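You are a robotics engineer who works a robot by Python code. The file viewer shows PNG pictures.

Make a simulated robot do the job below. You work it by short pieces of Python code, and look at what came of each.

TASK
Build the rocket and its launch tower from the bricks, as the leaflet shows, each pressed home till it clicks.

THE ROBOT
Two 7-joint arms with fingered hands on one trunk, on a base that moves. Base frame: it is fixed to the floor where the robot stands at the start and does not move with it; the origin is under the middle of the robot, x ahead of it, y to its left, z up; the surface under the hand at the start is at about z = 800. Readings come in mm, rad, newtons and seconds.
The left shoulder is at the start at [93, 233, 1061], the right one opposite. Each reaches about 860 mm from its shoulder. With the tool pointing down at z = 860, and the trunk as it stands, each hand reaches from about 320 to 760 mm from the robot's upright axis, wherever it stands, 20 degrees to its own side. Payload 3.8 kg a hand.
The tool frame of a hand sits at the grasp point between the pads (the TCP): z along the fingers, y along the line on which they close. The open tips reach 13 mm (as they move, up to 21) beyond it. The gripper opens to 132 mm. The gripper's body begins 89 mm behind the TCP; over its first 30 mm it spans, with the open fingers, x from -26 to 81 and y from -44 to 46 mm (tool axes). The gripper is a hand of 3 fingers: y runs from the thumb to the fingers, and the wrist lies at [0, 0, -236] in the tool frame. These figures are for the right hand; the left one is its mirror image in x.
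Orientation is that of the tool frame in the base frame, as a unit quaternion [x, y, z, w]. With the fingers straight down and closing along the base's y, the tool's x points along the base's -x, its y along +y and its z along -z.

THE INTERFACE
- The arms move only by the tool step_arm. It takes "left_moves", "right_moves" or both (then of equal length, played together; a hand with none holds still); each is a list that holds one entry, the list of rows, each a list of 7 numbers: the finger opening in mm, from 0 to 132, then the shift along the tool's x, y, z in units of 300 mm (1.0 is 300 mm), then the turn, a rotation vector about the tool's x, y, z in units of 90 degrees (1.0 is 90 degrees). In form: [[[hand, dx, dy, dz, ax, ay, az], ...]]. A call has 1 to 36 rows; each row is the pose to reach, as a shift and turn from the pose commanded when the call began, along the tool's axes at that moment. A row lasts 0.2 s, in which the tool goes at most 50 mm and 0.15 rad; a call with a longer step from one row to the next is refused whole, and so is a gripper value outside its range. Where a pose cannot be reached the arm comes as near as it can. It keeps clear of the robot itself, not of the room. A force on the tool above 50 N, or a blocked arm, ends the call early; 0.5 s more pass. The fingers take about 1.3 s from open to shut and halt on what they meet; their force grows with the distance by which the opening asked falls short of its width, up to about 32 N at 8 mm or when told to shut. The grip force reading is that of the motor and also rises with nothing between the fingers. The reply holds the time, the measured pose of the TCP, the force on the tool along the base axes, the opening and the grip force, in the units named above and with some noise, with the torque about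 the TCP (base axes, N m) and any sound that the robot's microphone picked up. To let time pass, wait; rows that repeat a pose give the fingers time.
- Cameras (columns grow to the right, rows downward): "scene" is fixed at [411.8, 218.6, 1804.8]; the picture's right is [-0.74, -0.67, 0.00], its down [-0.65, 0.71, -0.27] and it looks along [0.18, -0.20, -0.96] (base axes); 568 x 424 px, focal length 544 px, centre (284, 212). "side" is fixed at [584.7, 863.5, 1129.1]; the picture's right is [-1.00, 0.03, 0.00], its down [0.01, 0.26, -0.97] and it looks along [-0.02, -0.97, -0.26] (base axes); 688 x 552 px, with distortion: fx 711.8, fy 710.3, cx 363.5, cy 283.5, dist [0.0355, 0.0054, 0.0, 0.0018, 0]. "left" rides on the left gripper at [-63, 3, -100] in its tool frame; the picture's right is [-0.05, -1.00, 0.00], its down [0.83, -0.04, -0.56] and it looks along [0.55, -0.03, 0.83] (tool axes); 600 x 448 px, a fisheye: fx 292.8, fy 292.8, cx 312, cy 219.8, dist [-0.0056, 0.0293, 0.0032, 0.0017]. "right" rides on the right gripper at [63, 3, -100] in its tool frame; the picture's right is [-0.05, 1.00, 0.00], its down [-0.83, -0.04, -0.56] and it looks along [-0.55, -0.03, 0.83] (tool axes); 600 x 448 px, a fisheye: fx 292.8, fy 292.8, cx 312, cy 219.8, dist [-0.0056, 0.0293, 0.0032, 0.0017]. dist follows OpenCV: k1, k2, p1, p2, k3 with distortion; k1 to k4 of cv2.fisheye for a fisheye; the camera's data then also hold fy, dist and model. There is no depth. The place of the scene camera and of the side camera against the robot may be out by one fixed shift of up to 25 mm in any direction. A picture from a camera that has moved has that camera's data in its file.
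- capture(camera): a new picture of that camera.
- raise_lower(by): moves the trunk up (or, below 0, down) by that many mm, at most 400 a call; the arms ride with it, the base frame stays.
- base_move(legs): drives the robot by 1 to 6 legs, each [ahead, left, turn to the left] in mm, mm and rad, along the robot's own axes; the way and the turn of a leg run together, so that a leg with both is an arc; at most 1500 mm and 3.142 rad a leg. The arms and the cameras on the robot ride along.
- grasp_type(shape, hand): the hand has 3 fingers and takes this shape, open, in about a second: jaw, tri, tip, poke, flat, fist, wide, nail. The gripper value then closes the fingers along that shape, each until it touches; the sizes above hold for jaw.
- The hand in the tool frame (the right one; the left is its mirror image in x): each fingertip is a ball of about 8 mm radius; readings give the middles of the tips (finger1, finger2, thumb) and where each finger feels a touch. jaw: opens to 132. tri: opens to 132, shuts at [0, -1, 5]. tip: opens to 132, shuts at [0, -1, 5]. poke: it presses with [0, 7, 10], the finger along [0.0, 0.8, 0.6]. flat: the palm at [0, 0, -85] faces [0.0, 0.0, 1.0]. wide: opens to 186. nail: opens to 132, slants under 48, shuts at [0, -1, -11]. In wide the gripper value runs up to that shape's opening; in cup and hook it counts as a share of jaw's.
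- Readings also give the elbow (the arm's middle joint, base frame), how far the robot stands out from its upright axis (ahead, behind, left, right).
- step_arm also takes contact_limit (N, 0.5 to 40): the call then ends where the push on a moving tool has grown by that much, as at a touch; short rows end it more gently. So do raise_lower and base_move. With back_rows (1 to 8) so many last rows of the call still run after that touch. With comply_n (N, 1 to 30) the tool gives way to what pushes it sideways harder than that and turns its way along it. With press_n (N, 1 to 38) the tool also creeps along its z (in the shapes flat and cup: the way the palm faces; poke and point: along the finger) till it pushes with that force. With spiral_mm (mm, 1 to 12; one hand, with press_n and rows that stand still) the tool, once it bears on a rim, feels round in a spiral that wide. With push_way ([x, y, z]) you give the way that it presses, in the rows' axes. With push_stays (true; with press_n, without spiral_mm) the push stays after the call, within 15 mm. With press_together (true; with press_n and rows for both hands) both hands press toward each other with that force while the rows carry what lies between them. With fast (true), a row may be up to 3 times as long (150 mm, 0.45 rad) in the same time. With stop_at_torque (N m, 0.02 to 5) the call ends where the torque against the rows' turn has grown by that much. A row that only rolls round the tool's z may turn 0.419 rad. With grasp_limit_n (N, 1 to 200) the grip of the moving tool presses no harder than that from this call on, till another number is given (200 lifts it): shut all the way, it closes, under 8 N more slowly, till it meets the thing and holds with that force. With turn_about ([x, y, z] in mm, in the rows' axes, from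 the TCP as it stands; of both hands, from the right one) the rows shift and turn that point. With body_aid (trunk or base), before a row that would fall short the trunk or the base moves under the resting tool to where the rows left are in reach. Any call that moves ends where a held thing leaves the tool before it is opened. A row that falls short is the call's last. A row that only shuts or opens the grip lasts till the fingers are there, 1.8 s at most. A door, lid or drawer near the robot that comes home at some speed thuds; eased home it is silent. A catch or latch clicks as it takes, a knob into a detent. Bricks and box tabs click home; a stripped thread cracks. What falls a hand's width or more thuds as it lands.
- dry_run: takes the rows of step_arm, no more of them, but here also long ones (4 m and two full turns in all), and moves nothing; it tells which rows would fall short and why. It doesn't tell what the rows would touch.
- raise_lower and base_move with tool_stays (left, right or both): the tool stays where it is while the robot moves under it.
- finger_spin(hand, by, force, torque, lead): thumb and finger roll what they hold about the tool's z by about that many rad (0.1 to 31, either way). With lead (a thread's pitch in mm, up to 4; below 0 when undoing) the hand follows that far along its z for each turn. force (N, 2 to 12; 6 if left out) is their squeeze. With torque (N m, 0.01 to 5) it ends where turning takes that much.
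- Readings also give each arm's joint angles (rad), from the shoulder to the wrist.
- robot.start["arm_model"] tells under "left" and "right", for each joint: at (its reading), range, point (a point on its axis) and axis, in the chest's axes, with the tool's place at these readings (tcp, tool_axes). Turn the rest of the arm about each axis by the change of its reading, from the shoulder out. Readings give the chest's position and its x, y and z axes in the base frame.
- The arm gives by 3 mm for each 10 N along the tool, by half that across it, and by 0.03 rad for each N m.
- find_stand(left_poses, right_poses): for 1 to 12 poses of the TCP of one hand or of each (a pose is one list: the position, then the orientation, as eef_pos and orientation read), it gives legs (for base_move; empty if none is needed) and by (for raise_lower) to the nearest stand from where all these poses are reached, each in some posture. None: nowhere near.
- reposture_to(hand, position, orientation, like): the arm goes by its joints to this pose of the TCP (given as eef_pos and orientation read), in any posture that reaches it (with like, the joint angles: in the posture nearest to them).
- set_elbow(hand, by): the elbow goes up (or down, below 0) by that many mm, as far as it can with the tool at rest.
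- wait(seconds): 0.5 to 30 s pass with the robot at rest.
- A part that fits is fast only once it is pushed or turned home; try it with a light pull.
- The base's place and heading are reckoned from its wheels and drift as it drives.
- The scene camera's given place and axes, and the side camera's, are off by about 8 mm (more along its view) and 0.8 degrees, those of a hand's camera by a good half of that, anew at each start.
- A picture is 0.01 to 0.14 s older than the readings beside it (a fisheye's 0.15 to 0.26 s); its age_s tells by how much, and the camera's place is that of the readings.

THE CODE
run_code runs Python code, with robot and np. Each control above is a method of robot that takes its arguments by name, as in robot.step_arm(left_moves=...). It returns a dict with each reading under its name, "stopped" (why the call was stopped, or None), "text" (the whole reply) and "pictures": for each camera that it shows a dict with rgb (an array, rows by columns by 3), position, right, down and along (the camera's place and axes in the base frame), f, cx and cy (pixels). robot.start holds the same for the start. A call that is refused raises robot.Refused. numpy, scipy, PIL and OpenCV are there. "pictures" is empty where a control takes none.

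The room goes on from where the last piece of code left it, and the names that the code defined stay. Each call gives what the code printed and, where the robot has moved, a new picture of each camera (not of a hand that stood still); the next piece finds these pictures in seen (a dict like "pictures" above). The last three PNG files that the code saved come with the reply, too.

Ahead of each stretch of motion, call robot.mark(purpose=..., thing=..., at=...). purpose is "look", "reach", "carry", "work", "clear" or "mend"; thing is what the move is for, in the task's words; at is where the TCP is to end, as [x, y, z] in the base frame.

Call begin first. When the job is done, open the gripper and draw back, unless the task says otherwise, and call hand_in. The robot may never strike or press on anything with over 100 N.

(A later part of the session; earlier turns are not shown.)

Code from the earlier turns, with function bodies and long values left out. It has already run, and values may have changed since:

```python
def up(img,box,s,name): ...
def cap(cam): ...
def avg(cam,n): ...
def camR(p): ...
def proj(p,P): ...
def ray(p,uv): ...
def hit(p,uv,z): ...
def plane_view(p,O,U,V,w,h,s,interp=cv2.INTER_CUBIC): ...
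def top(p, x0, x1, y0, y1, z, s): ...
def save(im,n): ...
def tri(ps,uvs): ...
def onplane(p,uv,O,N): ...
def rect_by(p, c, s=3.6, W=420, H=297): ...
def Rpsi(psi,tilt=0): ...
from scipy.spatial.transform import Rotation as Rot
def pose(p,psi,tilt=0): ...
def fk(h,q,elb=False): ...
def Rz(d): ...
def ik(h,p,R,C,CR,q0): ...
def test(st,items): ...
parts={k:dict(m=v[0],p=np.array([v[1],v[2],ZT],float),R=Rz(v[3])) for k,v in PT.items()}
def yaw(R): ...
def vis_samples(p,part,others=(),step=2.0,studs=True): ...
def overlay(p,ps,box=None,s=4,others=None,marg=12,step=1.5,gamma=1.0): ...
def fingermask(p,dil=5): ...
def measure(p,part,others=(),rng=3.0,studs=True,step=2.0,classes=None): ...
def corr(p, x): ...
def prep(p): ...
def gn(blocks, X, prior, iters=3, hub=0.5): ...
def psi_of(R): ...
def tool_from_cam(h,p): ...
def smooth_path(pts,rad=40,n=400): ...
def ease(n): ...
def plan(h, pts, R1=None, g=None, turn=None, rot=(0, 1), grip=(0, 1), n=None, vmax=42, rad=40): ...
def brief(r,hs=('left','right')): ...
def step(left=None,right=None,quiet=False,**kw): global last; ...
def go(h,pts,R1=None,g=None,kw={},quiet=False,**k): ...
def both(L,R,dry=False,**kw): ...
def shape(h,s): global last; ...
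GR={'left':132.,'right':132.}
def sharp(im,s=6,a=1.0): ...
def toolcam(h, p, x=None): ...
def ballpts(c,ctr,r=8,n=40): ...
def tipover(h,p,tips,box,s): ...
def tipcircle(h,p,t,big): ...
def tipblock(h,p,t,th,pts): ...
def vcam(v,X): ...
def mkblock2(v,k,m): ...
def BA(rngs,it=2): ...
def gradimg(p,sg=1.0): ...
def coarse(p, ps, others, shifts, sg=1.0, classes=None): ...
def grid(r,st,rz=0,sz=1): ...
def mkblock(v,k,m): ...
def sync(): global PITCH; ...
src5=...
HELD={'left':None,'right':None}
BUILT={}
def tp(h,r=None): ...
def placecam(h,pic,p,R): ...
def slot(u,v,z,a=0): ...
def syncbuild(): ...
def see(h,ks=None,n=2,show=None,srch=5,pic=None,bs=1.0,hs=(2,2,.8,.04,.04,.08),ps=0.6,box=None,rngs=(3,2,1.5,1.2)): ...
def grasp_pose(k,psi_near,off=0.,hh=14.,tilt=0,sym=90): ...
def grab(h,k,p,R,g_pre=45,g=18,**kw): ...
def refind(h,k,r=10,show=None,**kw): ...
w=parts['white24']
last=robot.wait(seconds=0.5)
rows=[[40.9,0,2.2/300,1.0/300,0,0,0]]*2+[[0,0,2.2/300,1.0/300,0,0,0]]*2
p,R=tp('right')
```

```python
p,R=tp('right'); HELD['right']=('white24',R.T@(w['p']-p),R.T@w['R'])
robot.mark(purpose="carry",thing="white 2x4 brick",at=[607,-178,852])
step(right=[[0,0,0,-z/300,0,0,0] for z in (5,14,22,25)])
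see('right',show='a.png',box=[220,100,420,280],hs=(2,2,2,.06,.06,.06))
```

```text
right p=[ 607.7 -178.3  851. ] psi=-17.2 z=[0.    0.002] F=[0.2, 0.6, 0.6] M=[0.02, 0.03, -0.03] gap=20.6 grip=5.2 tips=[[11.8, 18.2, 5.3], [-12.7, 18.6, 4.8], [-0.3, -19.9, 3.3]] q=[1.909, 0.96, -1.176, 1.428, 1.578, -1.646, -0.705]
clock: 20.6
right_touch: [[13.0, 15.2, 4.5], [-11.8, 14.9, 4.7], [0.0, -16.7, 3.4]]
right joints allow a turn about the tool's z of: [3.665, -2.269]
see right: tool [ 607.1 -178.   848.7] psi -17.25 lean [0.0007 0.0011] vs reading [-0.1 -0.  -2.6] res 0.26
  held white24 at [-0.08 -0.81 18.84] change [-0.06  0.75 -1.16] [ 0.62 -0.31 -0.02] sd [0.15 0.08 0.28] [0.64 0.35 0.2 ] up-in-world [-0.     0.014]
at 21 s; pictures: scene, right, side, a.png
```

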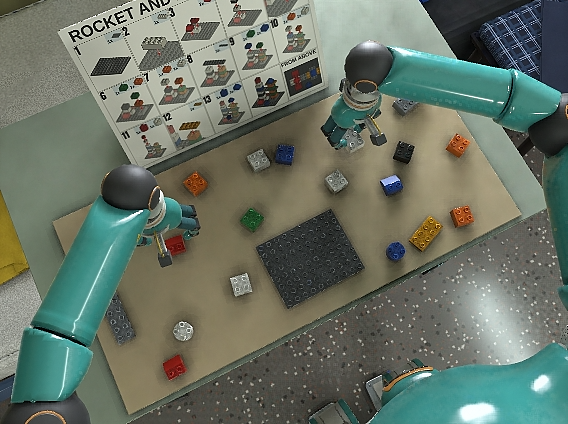

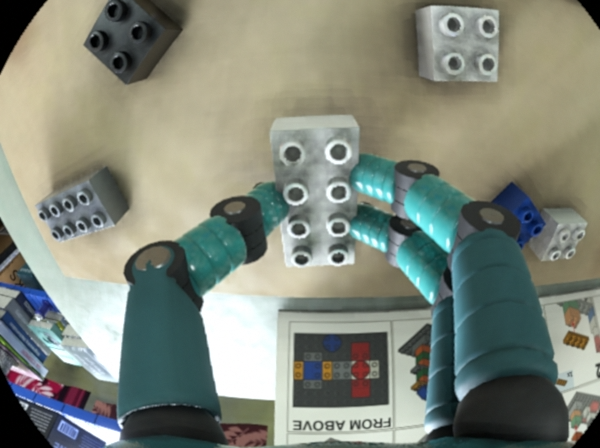

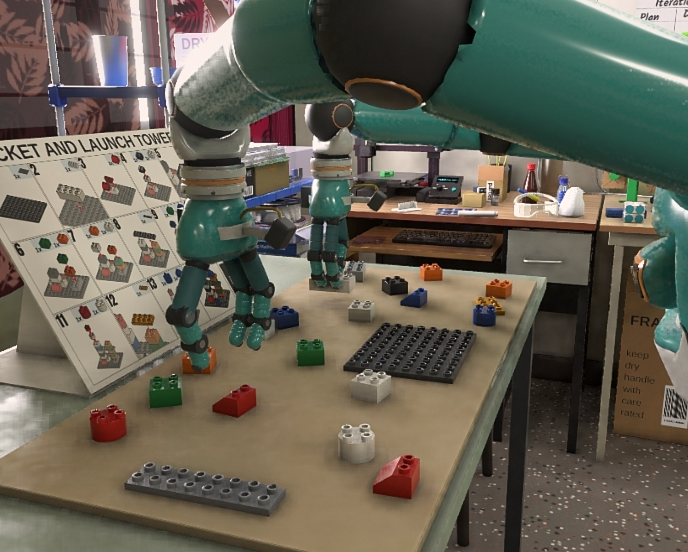

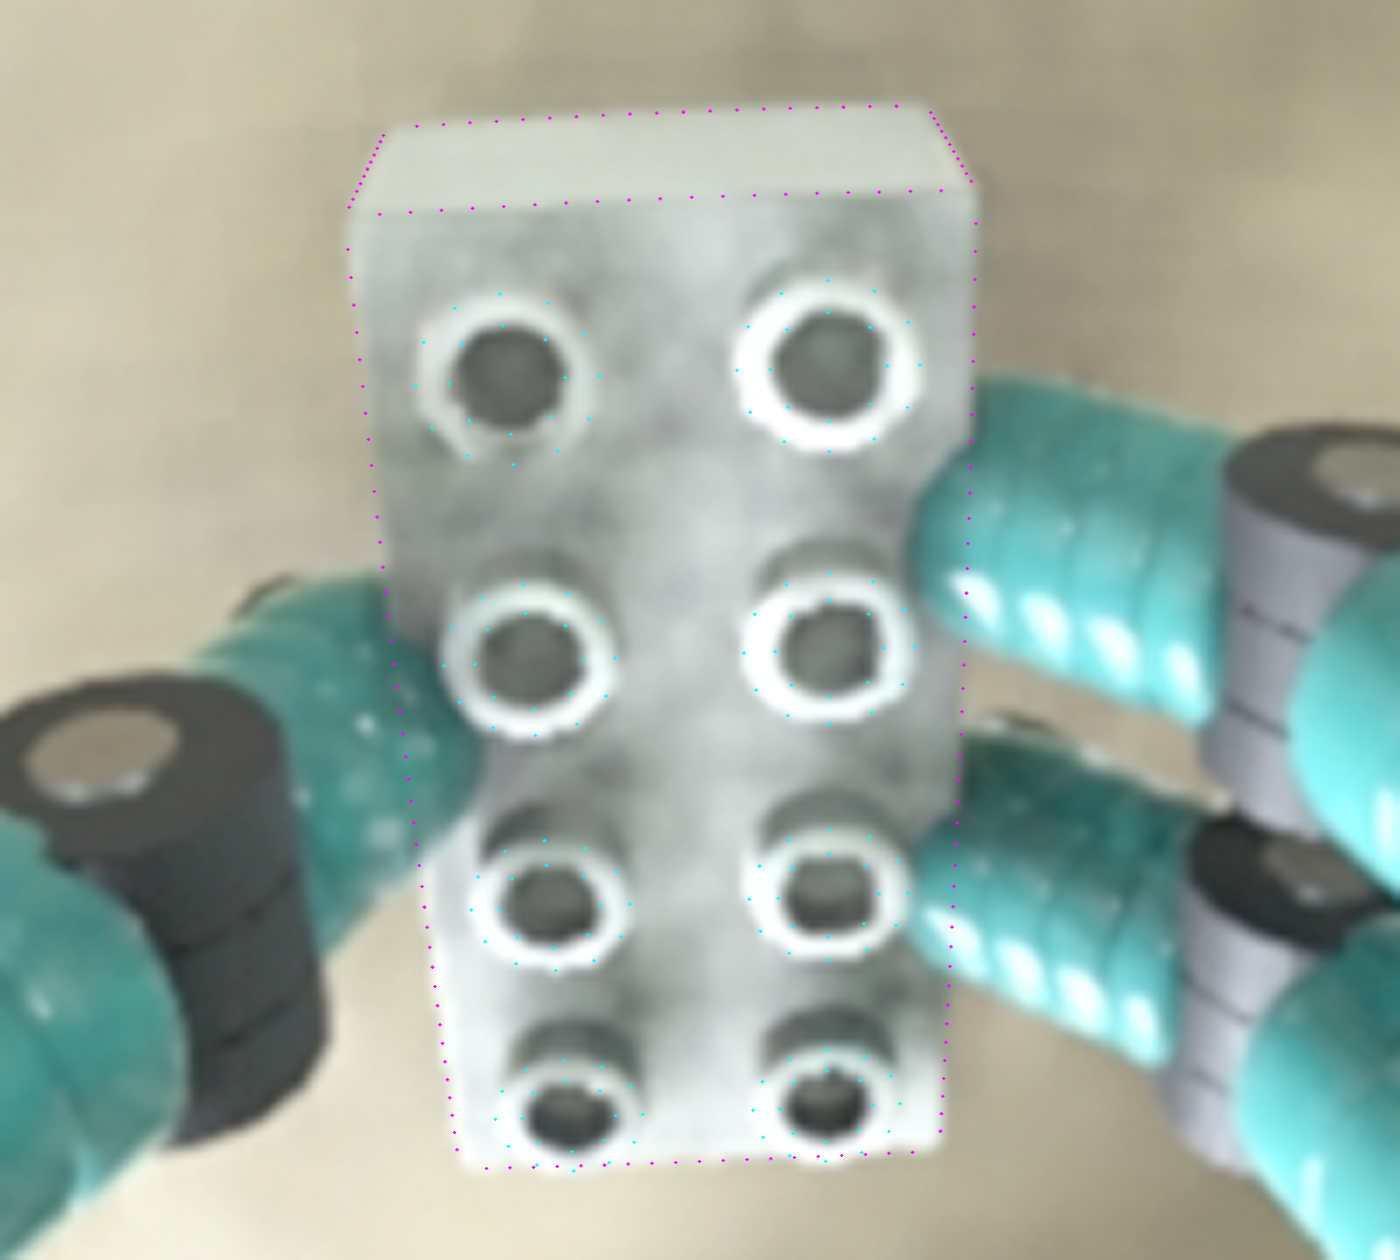

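```python
src6='''
SLOT={}
def seat(h,psi_near,sl,sym,level=True):
    k,ph,Rh=HELD[h]; b=parts['base']; pw=b['p']+b['R']@sl[0]; Rw=b['R']@sl[1]
    best=None
    for j in range(int(round(360/sym))):
        Rb=Rw@Rz(j*sym); R=Rb@Rh.T; d=abs((psi_of(R)-psi_near+180)%360-180)
        if best is None or d<best[0]: best=(d,R,j)
    R=best[1]
    if level: R=Rpsi(psi_of(R))
    SLOT[h]=(sl[0],sl[1]@Rz(best[2]*sym))
    return pw-R@ph,R
def carry(h,p,R,hover=12,over=None,turn=None,extra=[],**kw):
    p0,R0=tp(h); over=max(p0[2],p[2]+hover)+35 if over is None else over
    pts=[np.r_[p0[:2],over]]+list(extra)+[np.r_[p[:2],over],p+[0,0,hover]]
    rows=plan(h,pts,R,None,turn=turn,rot=(.1,.9),rad=45); rows.append(rows[-1])
    return step(**{h:rows},**kw)
def miss(h,psi_near,sl,sym):
    k,ph,Rh=HELD[h]; p,R=seat(h,psi_near,sl,sym); q=parts[k]; b=parts['base']
    d=b['R'].T@(q['p']-b['p'])-sl[0]; a=(yaw(q['R'])-yaw(b['R']@SLOT[h][1])+180)%360-180
    print(f'{k}: off its seat by u {d[0]:.2f} v {d[1]:.2f} z {d[2]:.2f} yaw {a:.2f} tilt {np.round(np.degrees((b["R"].T@q["R"])[:2,2]),1)}'); return p,R
'''
exec(src6)
sl=slot(3,4,0)
p,R=seat('right',70,sl,180); print(p,psi_of(R))
robot.mark(purpose="carry",thing="white 2x4 brick",at=[float(v) for v in p])
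carry('right',p,R,over=885)
see('right',show='a.png',box=[100,0,540,330]); miss('right',70,sl,180)
```

```text
[514.86465106  73.25480111 834.27569993] 70.41803469372803
right p=[514.5  73.6 848.9] psi=70.5 z=[-0.006  0.001] F=[0.0, 0.0, -0.1] M=[-0.01, -0.02, -0.02] gap=20.6 grip=5.0 tips=[[11.8, 18.2, 5.3], [-12.7, 18.6, 4.8], [-0.3, -19.9, 3.3]] q=[2.0, 0.567, -1.194, 1.775, 1.576, -1.674, -1.487]
clock: 24.0
right_touch: [[12.2, 14.3, 4.9], [-11.8, 15.2, 4.6], [0.2, -17.4, 4.3]]
right joints allow a turn about the tool's z of: [4.363, -1.396]
see right: tool [515.5  74.3 852.2] psi 70.28 lean [-0.0051 -0.0004] vs reading [1.3 0.1 3.5] res 0.26
  base [ 504.68   42.67 -109.66] moved [-0.16 -0.43  0.21]
  held white24 at [ 0.12 -0.84 18.74] change [ 0.12  0.01 -0.09] [ 0.17  0.32 -0.1 ] sd [0.16 0.09 0.27] [0.64 0.4  0.21] up-in-world [-0.011  0.008]
white24: off its seat by u -1.44 v 0.29 z 18.05 yaw -0.24 tilt [-0.2 -0.7]
at 24 s; pictures: scene, right, side, a.png
```

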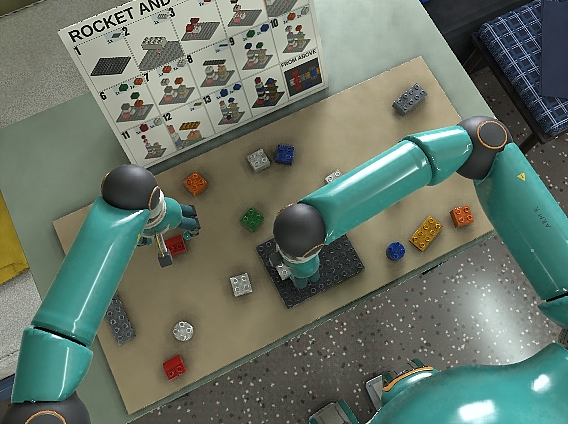

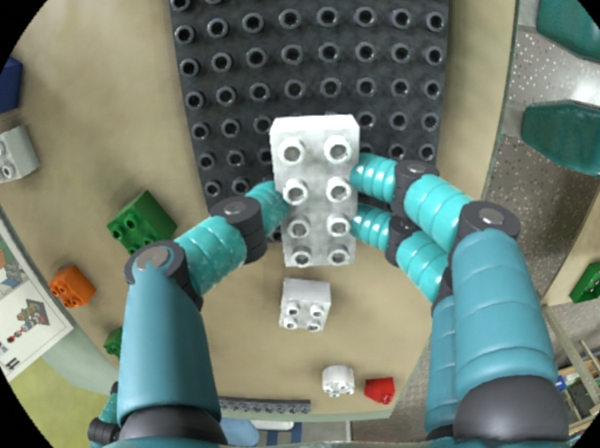

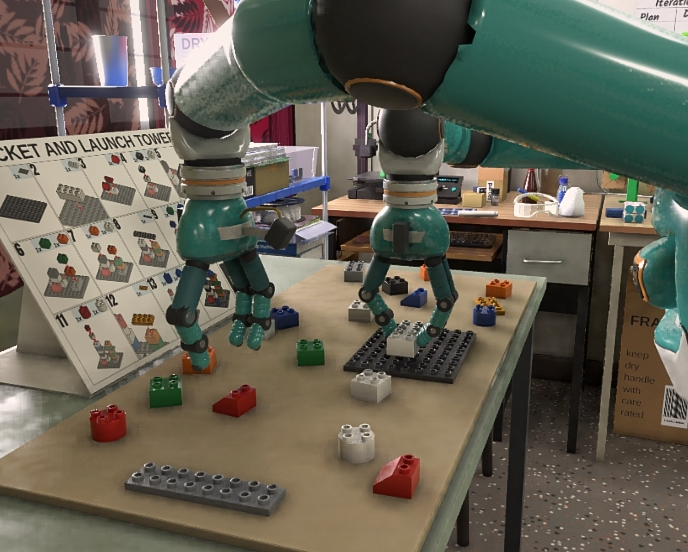

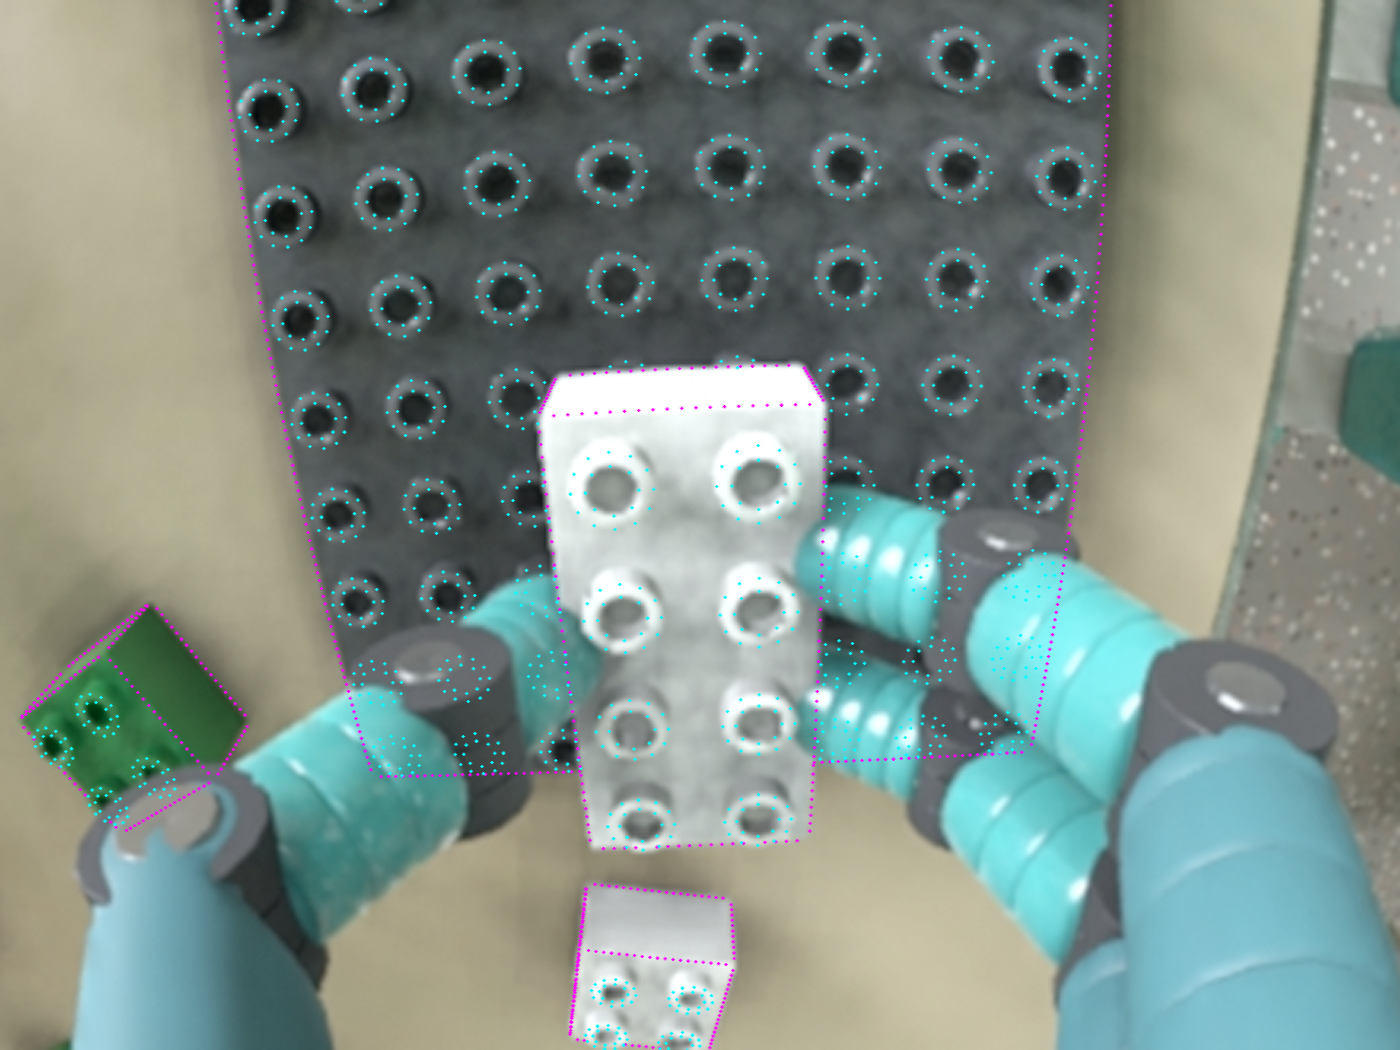

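```python
def hold(s=0.5,hs=()):
    global last
    last=robot.wait(seconds=s)
    if hs: brief(last,hs)
hold(0.5,['right'])
see('right'); miss('right',70,sl,180); print(last['chest position'],last['robot x, y, heading'])
```

```text
right p=[514.6  73.6 849.4] psi=70.4 z=[-0.006  0.001] F=[-0.5, 0.7, -0.2] M=[0.02, 0.01, 0.01] gap=20.6 grip=5.5 tips=[[11.8, 18.2, 5.3], [-12.7, 18.6, 4.8], [-0.3, -19.9, 3.3]] q=[2.0, 0.567, -1.194, 1.775, 1.576, -1.674, -1.487]
clock: 24.5
left_mean force: [-0.09, 0.25, 0.07]
right_mean force: [-0.01, 0.02, -0.19]
right_touch: [[11.6, 15.1, 5.3], [-12.0, 15.3, 4.9], [0.1, -17.1, 4.8]]
see right: tool [515.1  74.6 847.2] psi 70.22 lean [-0.0047  0.0005] vs reading [ 0.9  0.4 -2. ] res 0.27
  base [ 504.42   42.35 -109.6 ] moved [-0.26 -0.32  0.06]
  held white24 at [ 0.15 -0.84 18.7 ] change [ 0.   -0.   -0.04] [0.01 0.08 0.  ] sd [0.16 0.09 0.26] [0.65 0.41 0.21] up-in-world [-0.011  0.008]
white24: off its seat by u -1.98 v 0.00 z 13.08 yaw -0.36 tilt [-0.3 -0.7]
[139.8, 152.3, 1051.3] [97.5, 165.7, -0.328]
at 25 s; pictures: scene, side
```

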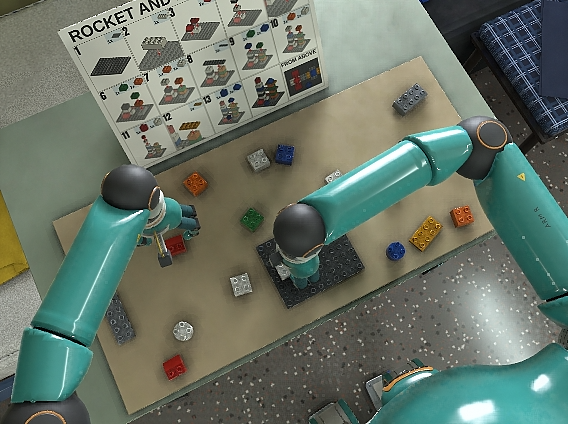

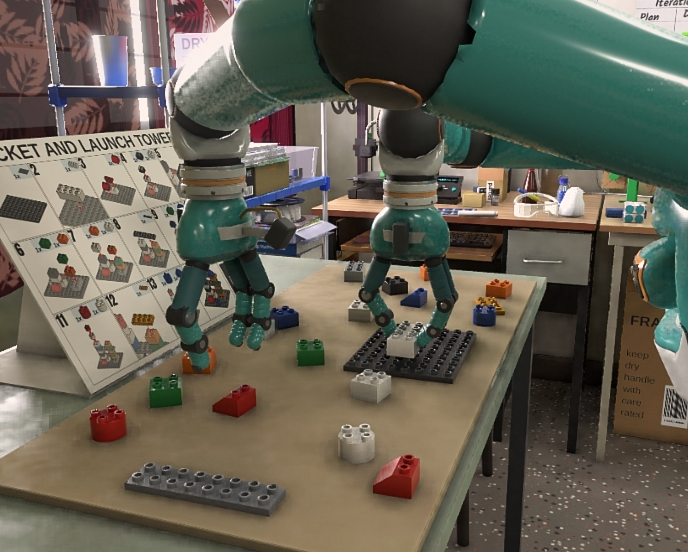

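```python
def rowsto(h,W,g=None):
    p0,R0=tp(h); g=GR[h] if g is None else g
    return [[float(g)]+[float(v) for v in R0.T@(p-p0)/300]+[float(v) for v in Rot.from_matrix(R0.T@R).as_rotvec()/(np.pi/2)] for p,R in W]
p,R=miss('right',70,sl,180)
robot.mark(purpose="work",thing="white 2x4 brick",at=[float(v) for v in p])
step(right=rowsto('right',[(p+[0,0,z],R) for z in (10,7.5,6,4.5,3,1.5,0,-1,-2)]),contact_limit=4)
hold(0.5,['right'])
see('right',show='a.png',box=[100,0,540,330]); miss('right',70,sl,180)
```

```text
white24: off its seat by u -1.98 v 0.00 z 13.08 yaw -0.36 tilt [-0.3 -0.7]
right p=[513.8  72.2 836.9] psi=70.8 z=[ 0.003 -0.005] F=[-2.0, 0.7, 4.8] M=[0.01, -0.01, -0.03] gap=21.5 grip=5.2 tips=[[12.4, 19.4, 4.9], [-12.2, 18.7, 4.9], [0.1, -21.1, 4.4]] q=[1.983, 0.571, -1.206, 1.787, 1.552, -1.663, -1.494]
clock: 26.5
right_touch: [[10.9, 14.6, 4.3], [-11.8, 14.4, 5.8], [0.1, -15.8, 3.9]]
right joints allow a turn about the tool's z of: [4.538, -1.396]
right p=[513.6  72.1 836.8] psi=70.8 z=[ 0.005 -0.007] F=[-4.0, 0.5, 16.7] M=[0.01, 0.08, 0.03] gap=21.8 grip=4.9 tips=[[12.4, 19.4, 4.9], [-12.2, 18.7, 4.9], [0.4, -19.9, 3.9]] q=[1.983, 0.571, -1.208, 1.787, 1.552, -1.663, -1.494]
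clock: 27.0
left_mean force: [0.06, 0.38, -0.25]
right_mean force: [-2.36, -0.03, 10.44]
heard: click
see right: tool [514.2  71.7 836.4] psi 70.71 lean [ 0.0024 -0.0062] vs reading [ 1.1  0.1 -1.1] res 0.25
  base [ 503.53   42.17 -109.2 ] moved [-0.89 -0.18  0.4 ]
  held white24 at [-0.55  0.31 20.46] change [-0.6   0.78  1.74] [-1.55 -0.39 -0.2 ] sd [0.16 0.09 0.27] [0.66 0.38 0.2 ] up-in-world [ 0.005 -0.   ]
white24: off its seat by u 0.02 v 0.10 z 0.51 yaw -0.07 tilt [-0.1  0.3]
at 27 s; pictures: scene, right, side, a.png
```

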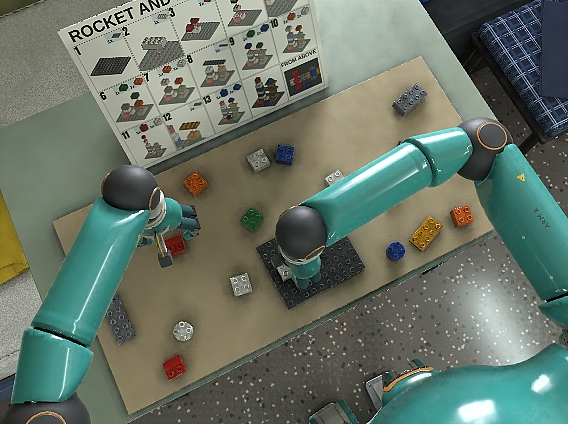

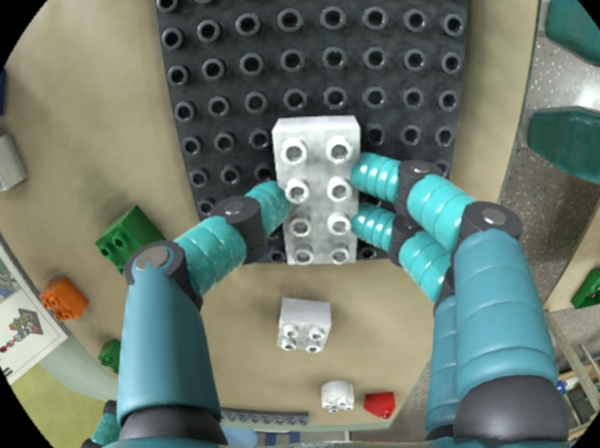

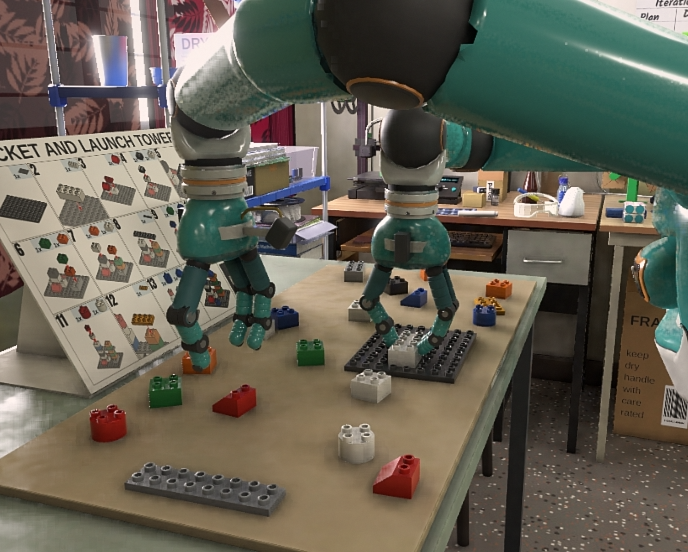

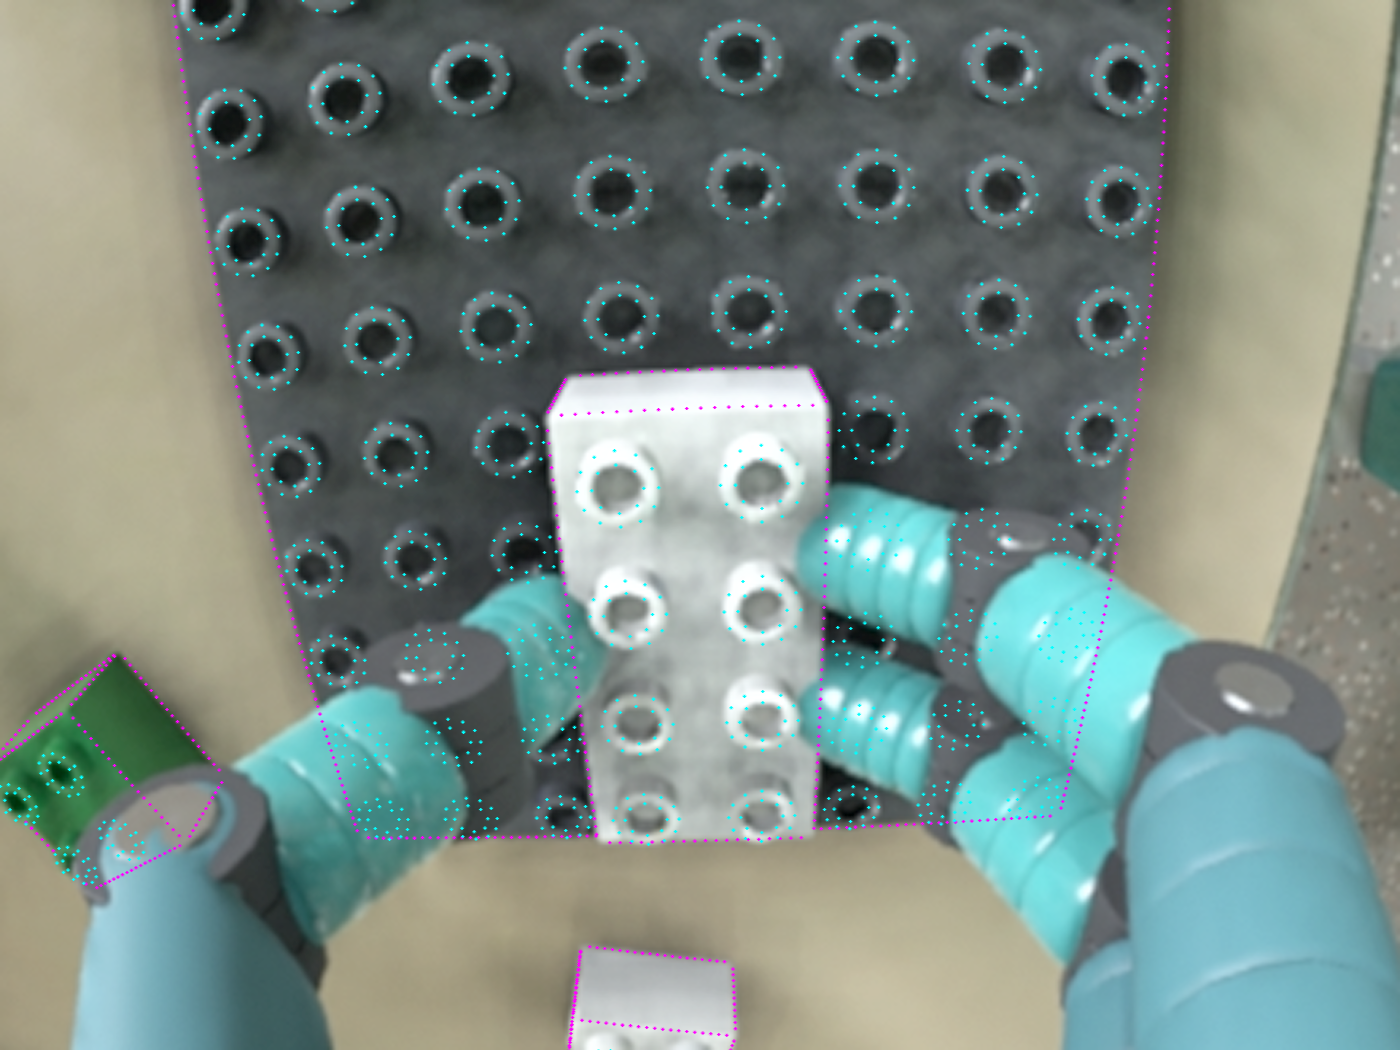

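```python
ZT=810.5
for k,q in parts.items(): q['p'][2]=ZT
src5=src5.replace("[.8,.8,.8,.0015,.0015,.0015]","[1,1,1.5,.002,.002,.002]").replace("EST={}; HELD={'left':None,'right':None}; BUILT={}; VIEWS=[]","")
exec(src5)
def release(h,g=44,**kw):
    k=HELD[h][0]; BUILT[k]=SLOT[h]; HELD[h]=None; syncbuild()
    return step(**{h:[[g,0,0,0,0,0,0]]},**kw)
def slope_pose(k,flip,xp=-2.5,hh=14.,ang=16):
    q=parts[k]; a=yaw(q['R']); R=Rpsi(a+ang+180 if flip else a-ang)
    return q['p']+q['R']@[xp,0,hh]-R@[-6 if flip else 6,-.4,5.],R
def travel(h,p,R,g=48,over=None,turn=None,up=40,settle=True,extra=[],rot=(.12,.85)):
    p0,R0=tp(h); over=max(p0[2],p[2])+up if over is None else over
    return dict(pts=[np.r_[p0[:2],over]]+list(extra)+[np.r_[p[:2],over],p],R1=R,g=g,turn=turn,rot=rot,grip=(.2,.6),rad=45)
robot.mark(purpose="clear",thing="white 2x4 brick",at=[514,72,880])
release('right')
see('left')
pl,Rl=slope_pose('slopeA',True); pr,Rr=grasp_pose('whiteA',77); print(pl,psi_of(Rl),pr,psi_of(Rr))
robot.mark(purpose="reach",thing="red slope",at=[float(v) for v in pl])
both(dict(pts=[pl+[0,0,30],pl],R1=Rl,g=46,rot=(0,.5),rad=15),travel('right',pr+[0,0,45],Rr,over=888))
hold()
see('left',show='a.png',box=[180,80,440,280]); p,R=slope_pose('slopeA',True); print(np.round(p-tp('left')[0],2),psi_of(R)-psi_of(tp('left')[1]))
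see('right',show='b.png',box=[100,0,540,330])
```

```text
right p=[513.7  72.  836.4] psi=70.6 z=[ 0.005 -0.007] F=[-0.4, 0.4, -0.4] M=[0.01, 0.01, -0.01] gap=43.0 grip=0.0 tips=[[11.6, 29.5, 4.3], [-11.8, 29.7, 6.1], [-0.3, -31.3, 4.4]] q=[1.983, 0.571, -1.208, 1.789, 1.55, -1.663, -1.492]
clock: 29.2
left_mean force: [0.18, -0.16, -0.24]
right_mean force: [-0.33, 0.04, 0.31]
right joints allow a turn about the tool's z of: [4.538, -1.396]
see left: tool [709.2 192.2 879.1] psi 150.91 lean [-0.0008  0.003 ] vs reading [0.6 0.4 2.8] res 0.24
  base [ 504.21   42.62 -109.45] moved [ 0.68  0.45 -0.25]
[705.61542116 192.40842608 829.5       ] 167.29513908413296 [564.61746252 -97.36094399 829.5       ] 77.73275034056589
left p=[704.8 193.5 825.9] psi=167.0 z=[-0.004  0.002] F=[0.6, 0.1, -0.7] M=[-0.01, 0.0, -0.03] gap=45.7 grip=0.1 tips=[[-11.6, 31.5, 4.1], [11.4, 30.9, 5.1], [-0.1, -32.5, 3.9]] q=[2.204, 1.176, -1.773, 1.604, -1.295, 1.286, 2.496]
right p=[565.6 -98.3 870.5] psi=77.5 z=[-0.001  0.004] F=[0.5, 0.5, -0.2] M=[0.0, -0.02, 0.02] gap=47.7 grip=0.0 tips=[[12.1, 31.4, 4.4], [-12.4, 31.9, 5.0], [-0.2, -33.0, 4.1]] q=[1.918, 0.915, -1.114, 1.665, 1.6, -1.71, -2.075]
clock: 31.3
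left joints allow a turn about the tool's z of: [5.411, -0.524]
right joints allow a turn about the tool's z of: [5.061, -0.873]
see left: tool [705.  191.9 828.8] psi 166.99 lean [-0.0029  0.0022] vs reading [ 0.9 -0.7  2.9] res 0.27
[0.48 0.51 0.68] 0.29546291550192905
see right: tool [566.4 -97.  871.1] psi 77.89 lean [-0.002   0.0037] vs reading [1.1 1.2 0.6] res 0.32
  base [ 503.97   41.91 -109.07] moved [-0.24 -0.71  0.39]
at 32 s; pictures: scene, right, left, side, a.png, b.png
```

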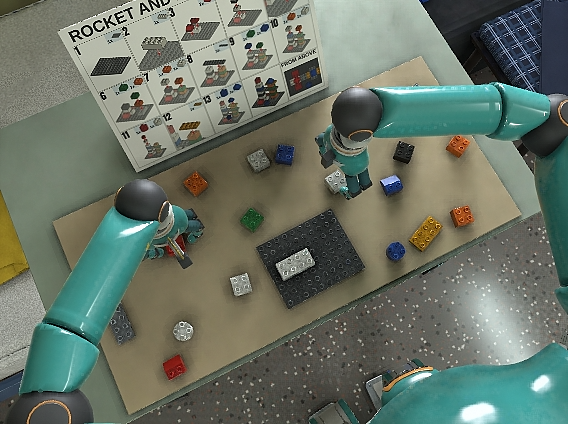

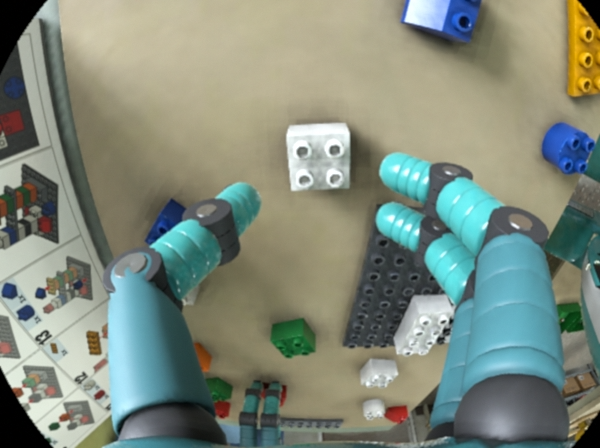

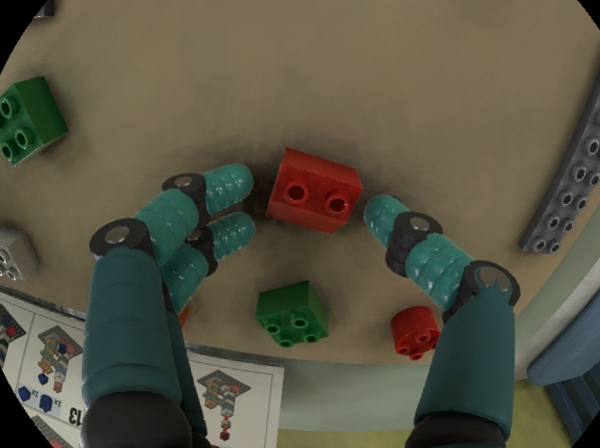

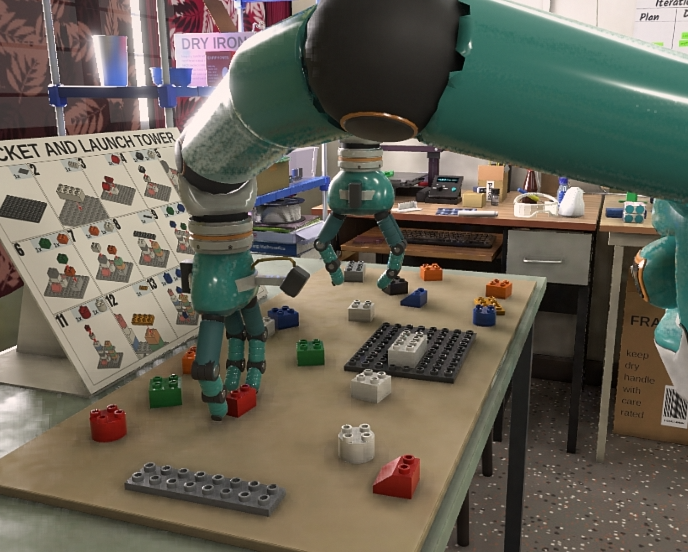

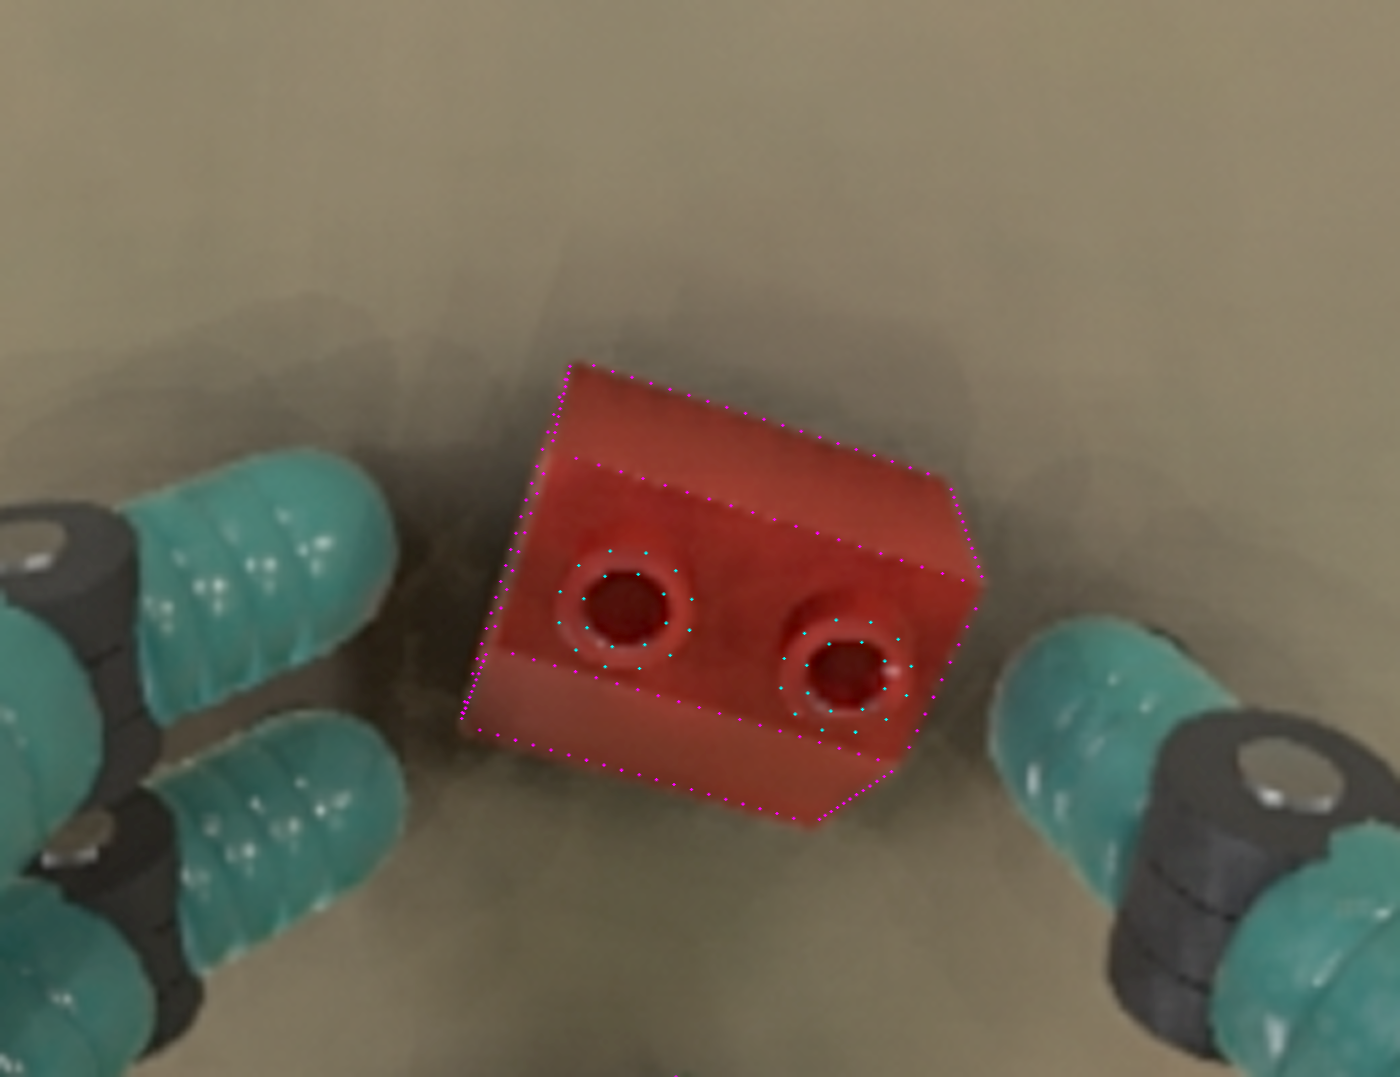

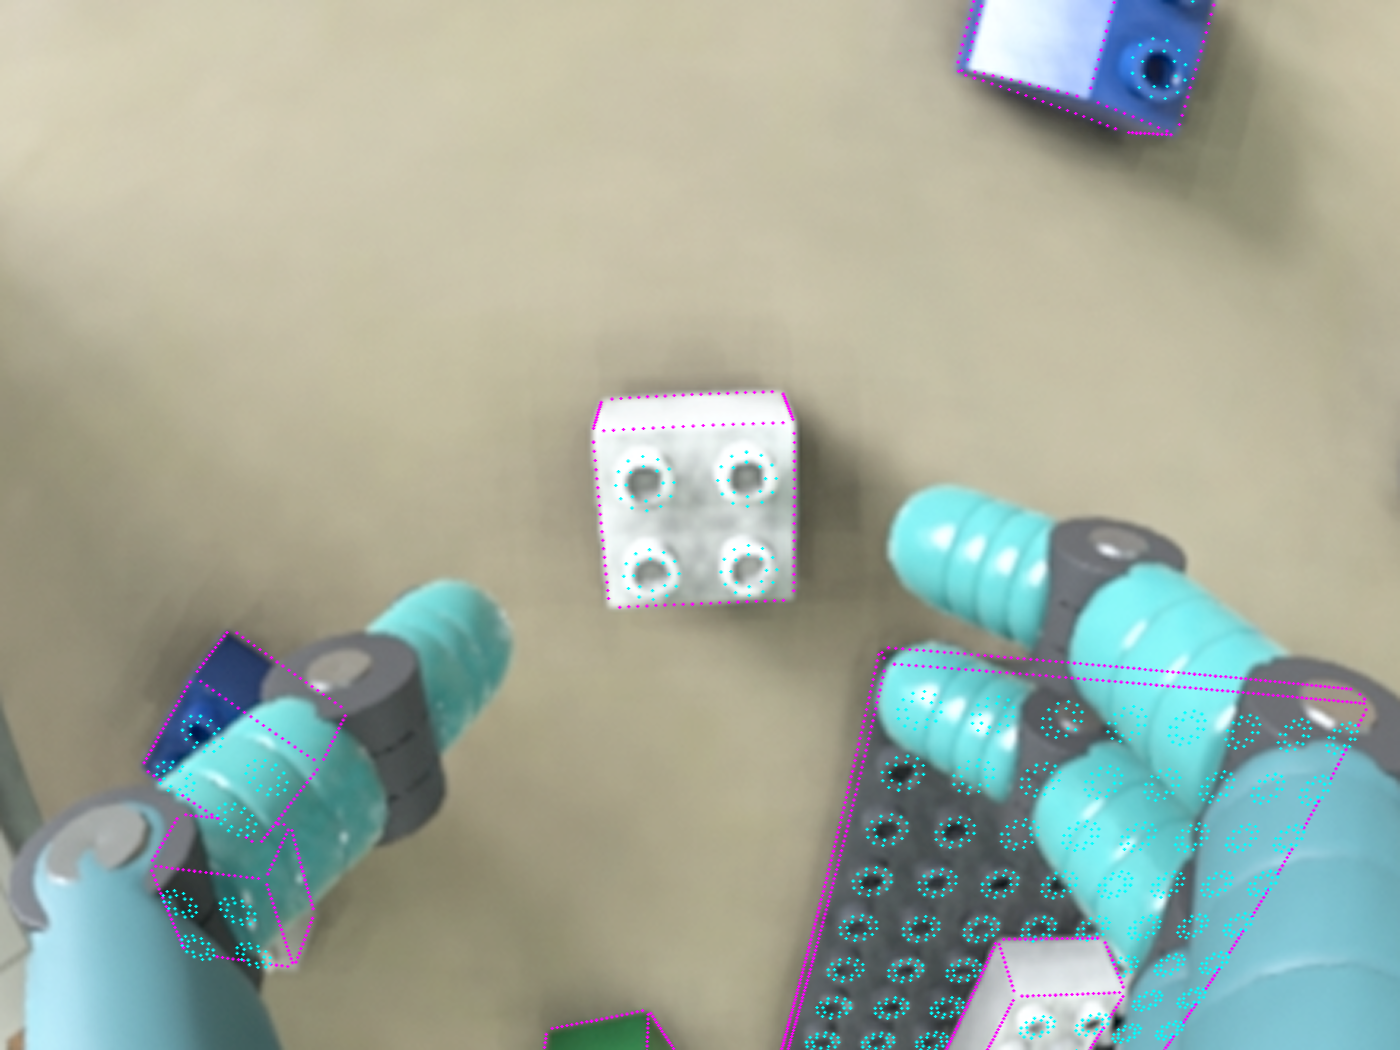

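```python
def close(h,k,g=17,lim=4,show=None,**kw):
    p,R=tp(h); q=parts[k]
    step(**{h:[[g,0,0,0,0,0,0]]},grasp_limit_n=lim)
    HELD[h]=(k,R.T@(q['p']-p),R.T@q['R'])
close('left','slopeA')
hold(0.5,['left'])
see('left',show='a.png',box=[220,100,420,280],hs=(2,2,2,.08,.08,.1))
```

```text
left p=[704.7 194.2 827.7] psi=167.4 z=[-0.004  0.   ] F=[-0.4, 0.7, 2.6] M=[0.02, 0.04, 0.0] gap=21.9 grip=3.9 tips=[[-12.3, 20.4, 4.9], [11.5, 19.1, 5.5], [-0.4, -20.7, 3.8]] q=[2.206, 1.178, -1.773, 1.602, -1.293, 1.288, 2.503]
clock: 33.1
left_mean force: [0.15, 0.07, 1.43]
right_mean force: [-0.07, -0.03, 0.02]
left joints allow a turn about the tool's z of: [5.411, -0.524]
left p=[704.5 194.1 827.5] psi=167.4 z=[-0.004  0.   ] F=[-0.9, 0.5, 0.8] M=[0.01, 0.01, -0.02] gap=20.8 grip=3.9 tips=[[-12.3, 20.4, 4.9], [12.1, 15.8, 4.0], [0.3, -18.2, 4.4]] q=[2.206, 1.178, -1.773, 1.604, -1.293, 1.288, 2.503]
clock: 33.6
left_mean force: [-0.16, 0.11, 0.86]
left_touch: [[-10.1, 17.7, 5.0], -, [-1.4, -12.8, 4.1]]
right_mean force: [-0.13, -0.22, -0.12]
see left: tool [705.1 192.1 829.5] psi 167.39 lean [-0.0023  0.0008] vs reading [ 1.1 -0.7  2.9] res 0.26
  held slopeA at [-6.03  0.93 18.69] change [-3.1   1.44  0.31] [ 1.32  1.1  -1.23] sd [0.31 0.21 0.67] [0.86 0.58 0.73] up-in-world [-0.024 -0.017]
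at 34 s; pictures: scene, left, side, a.png
```

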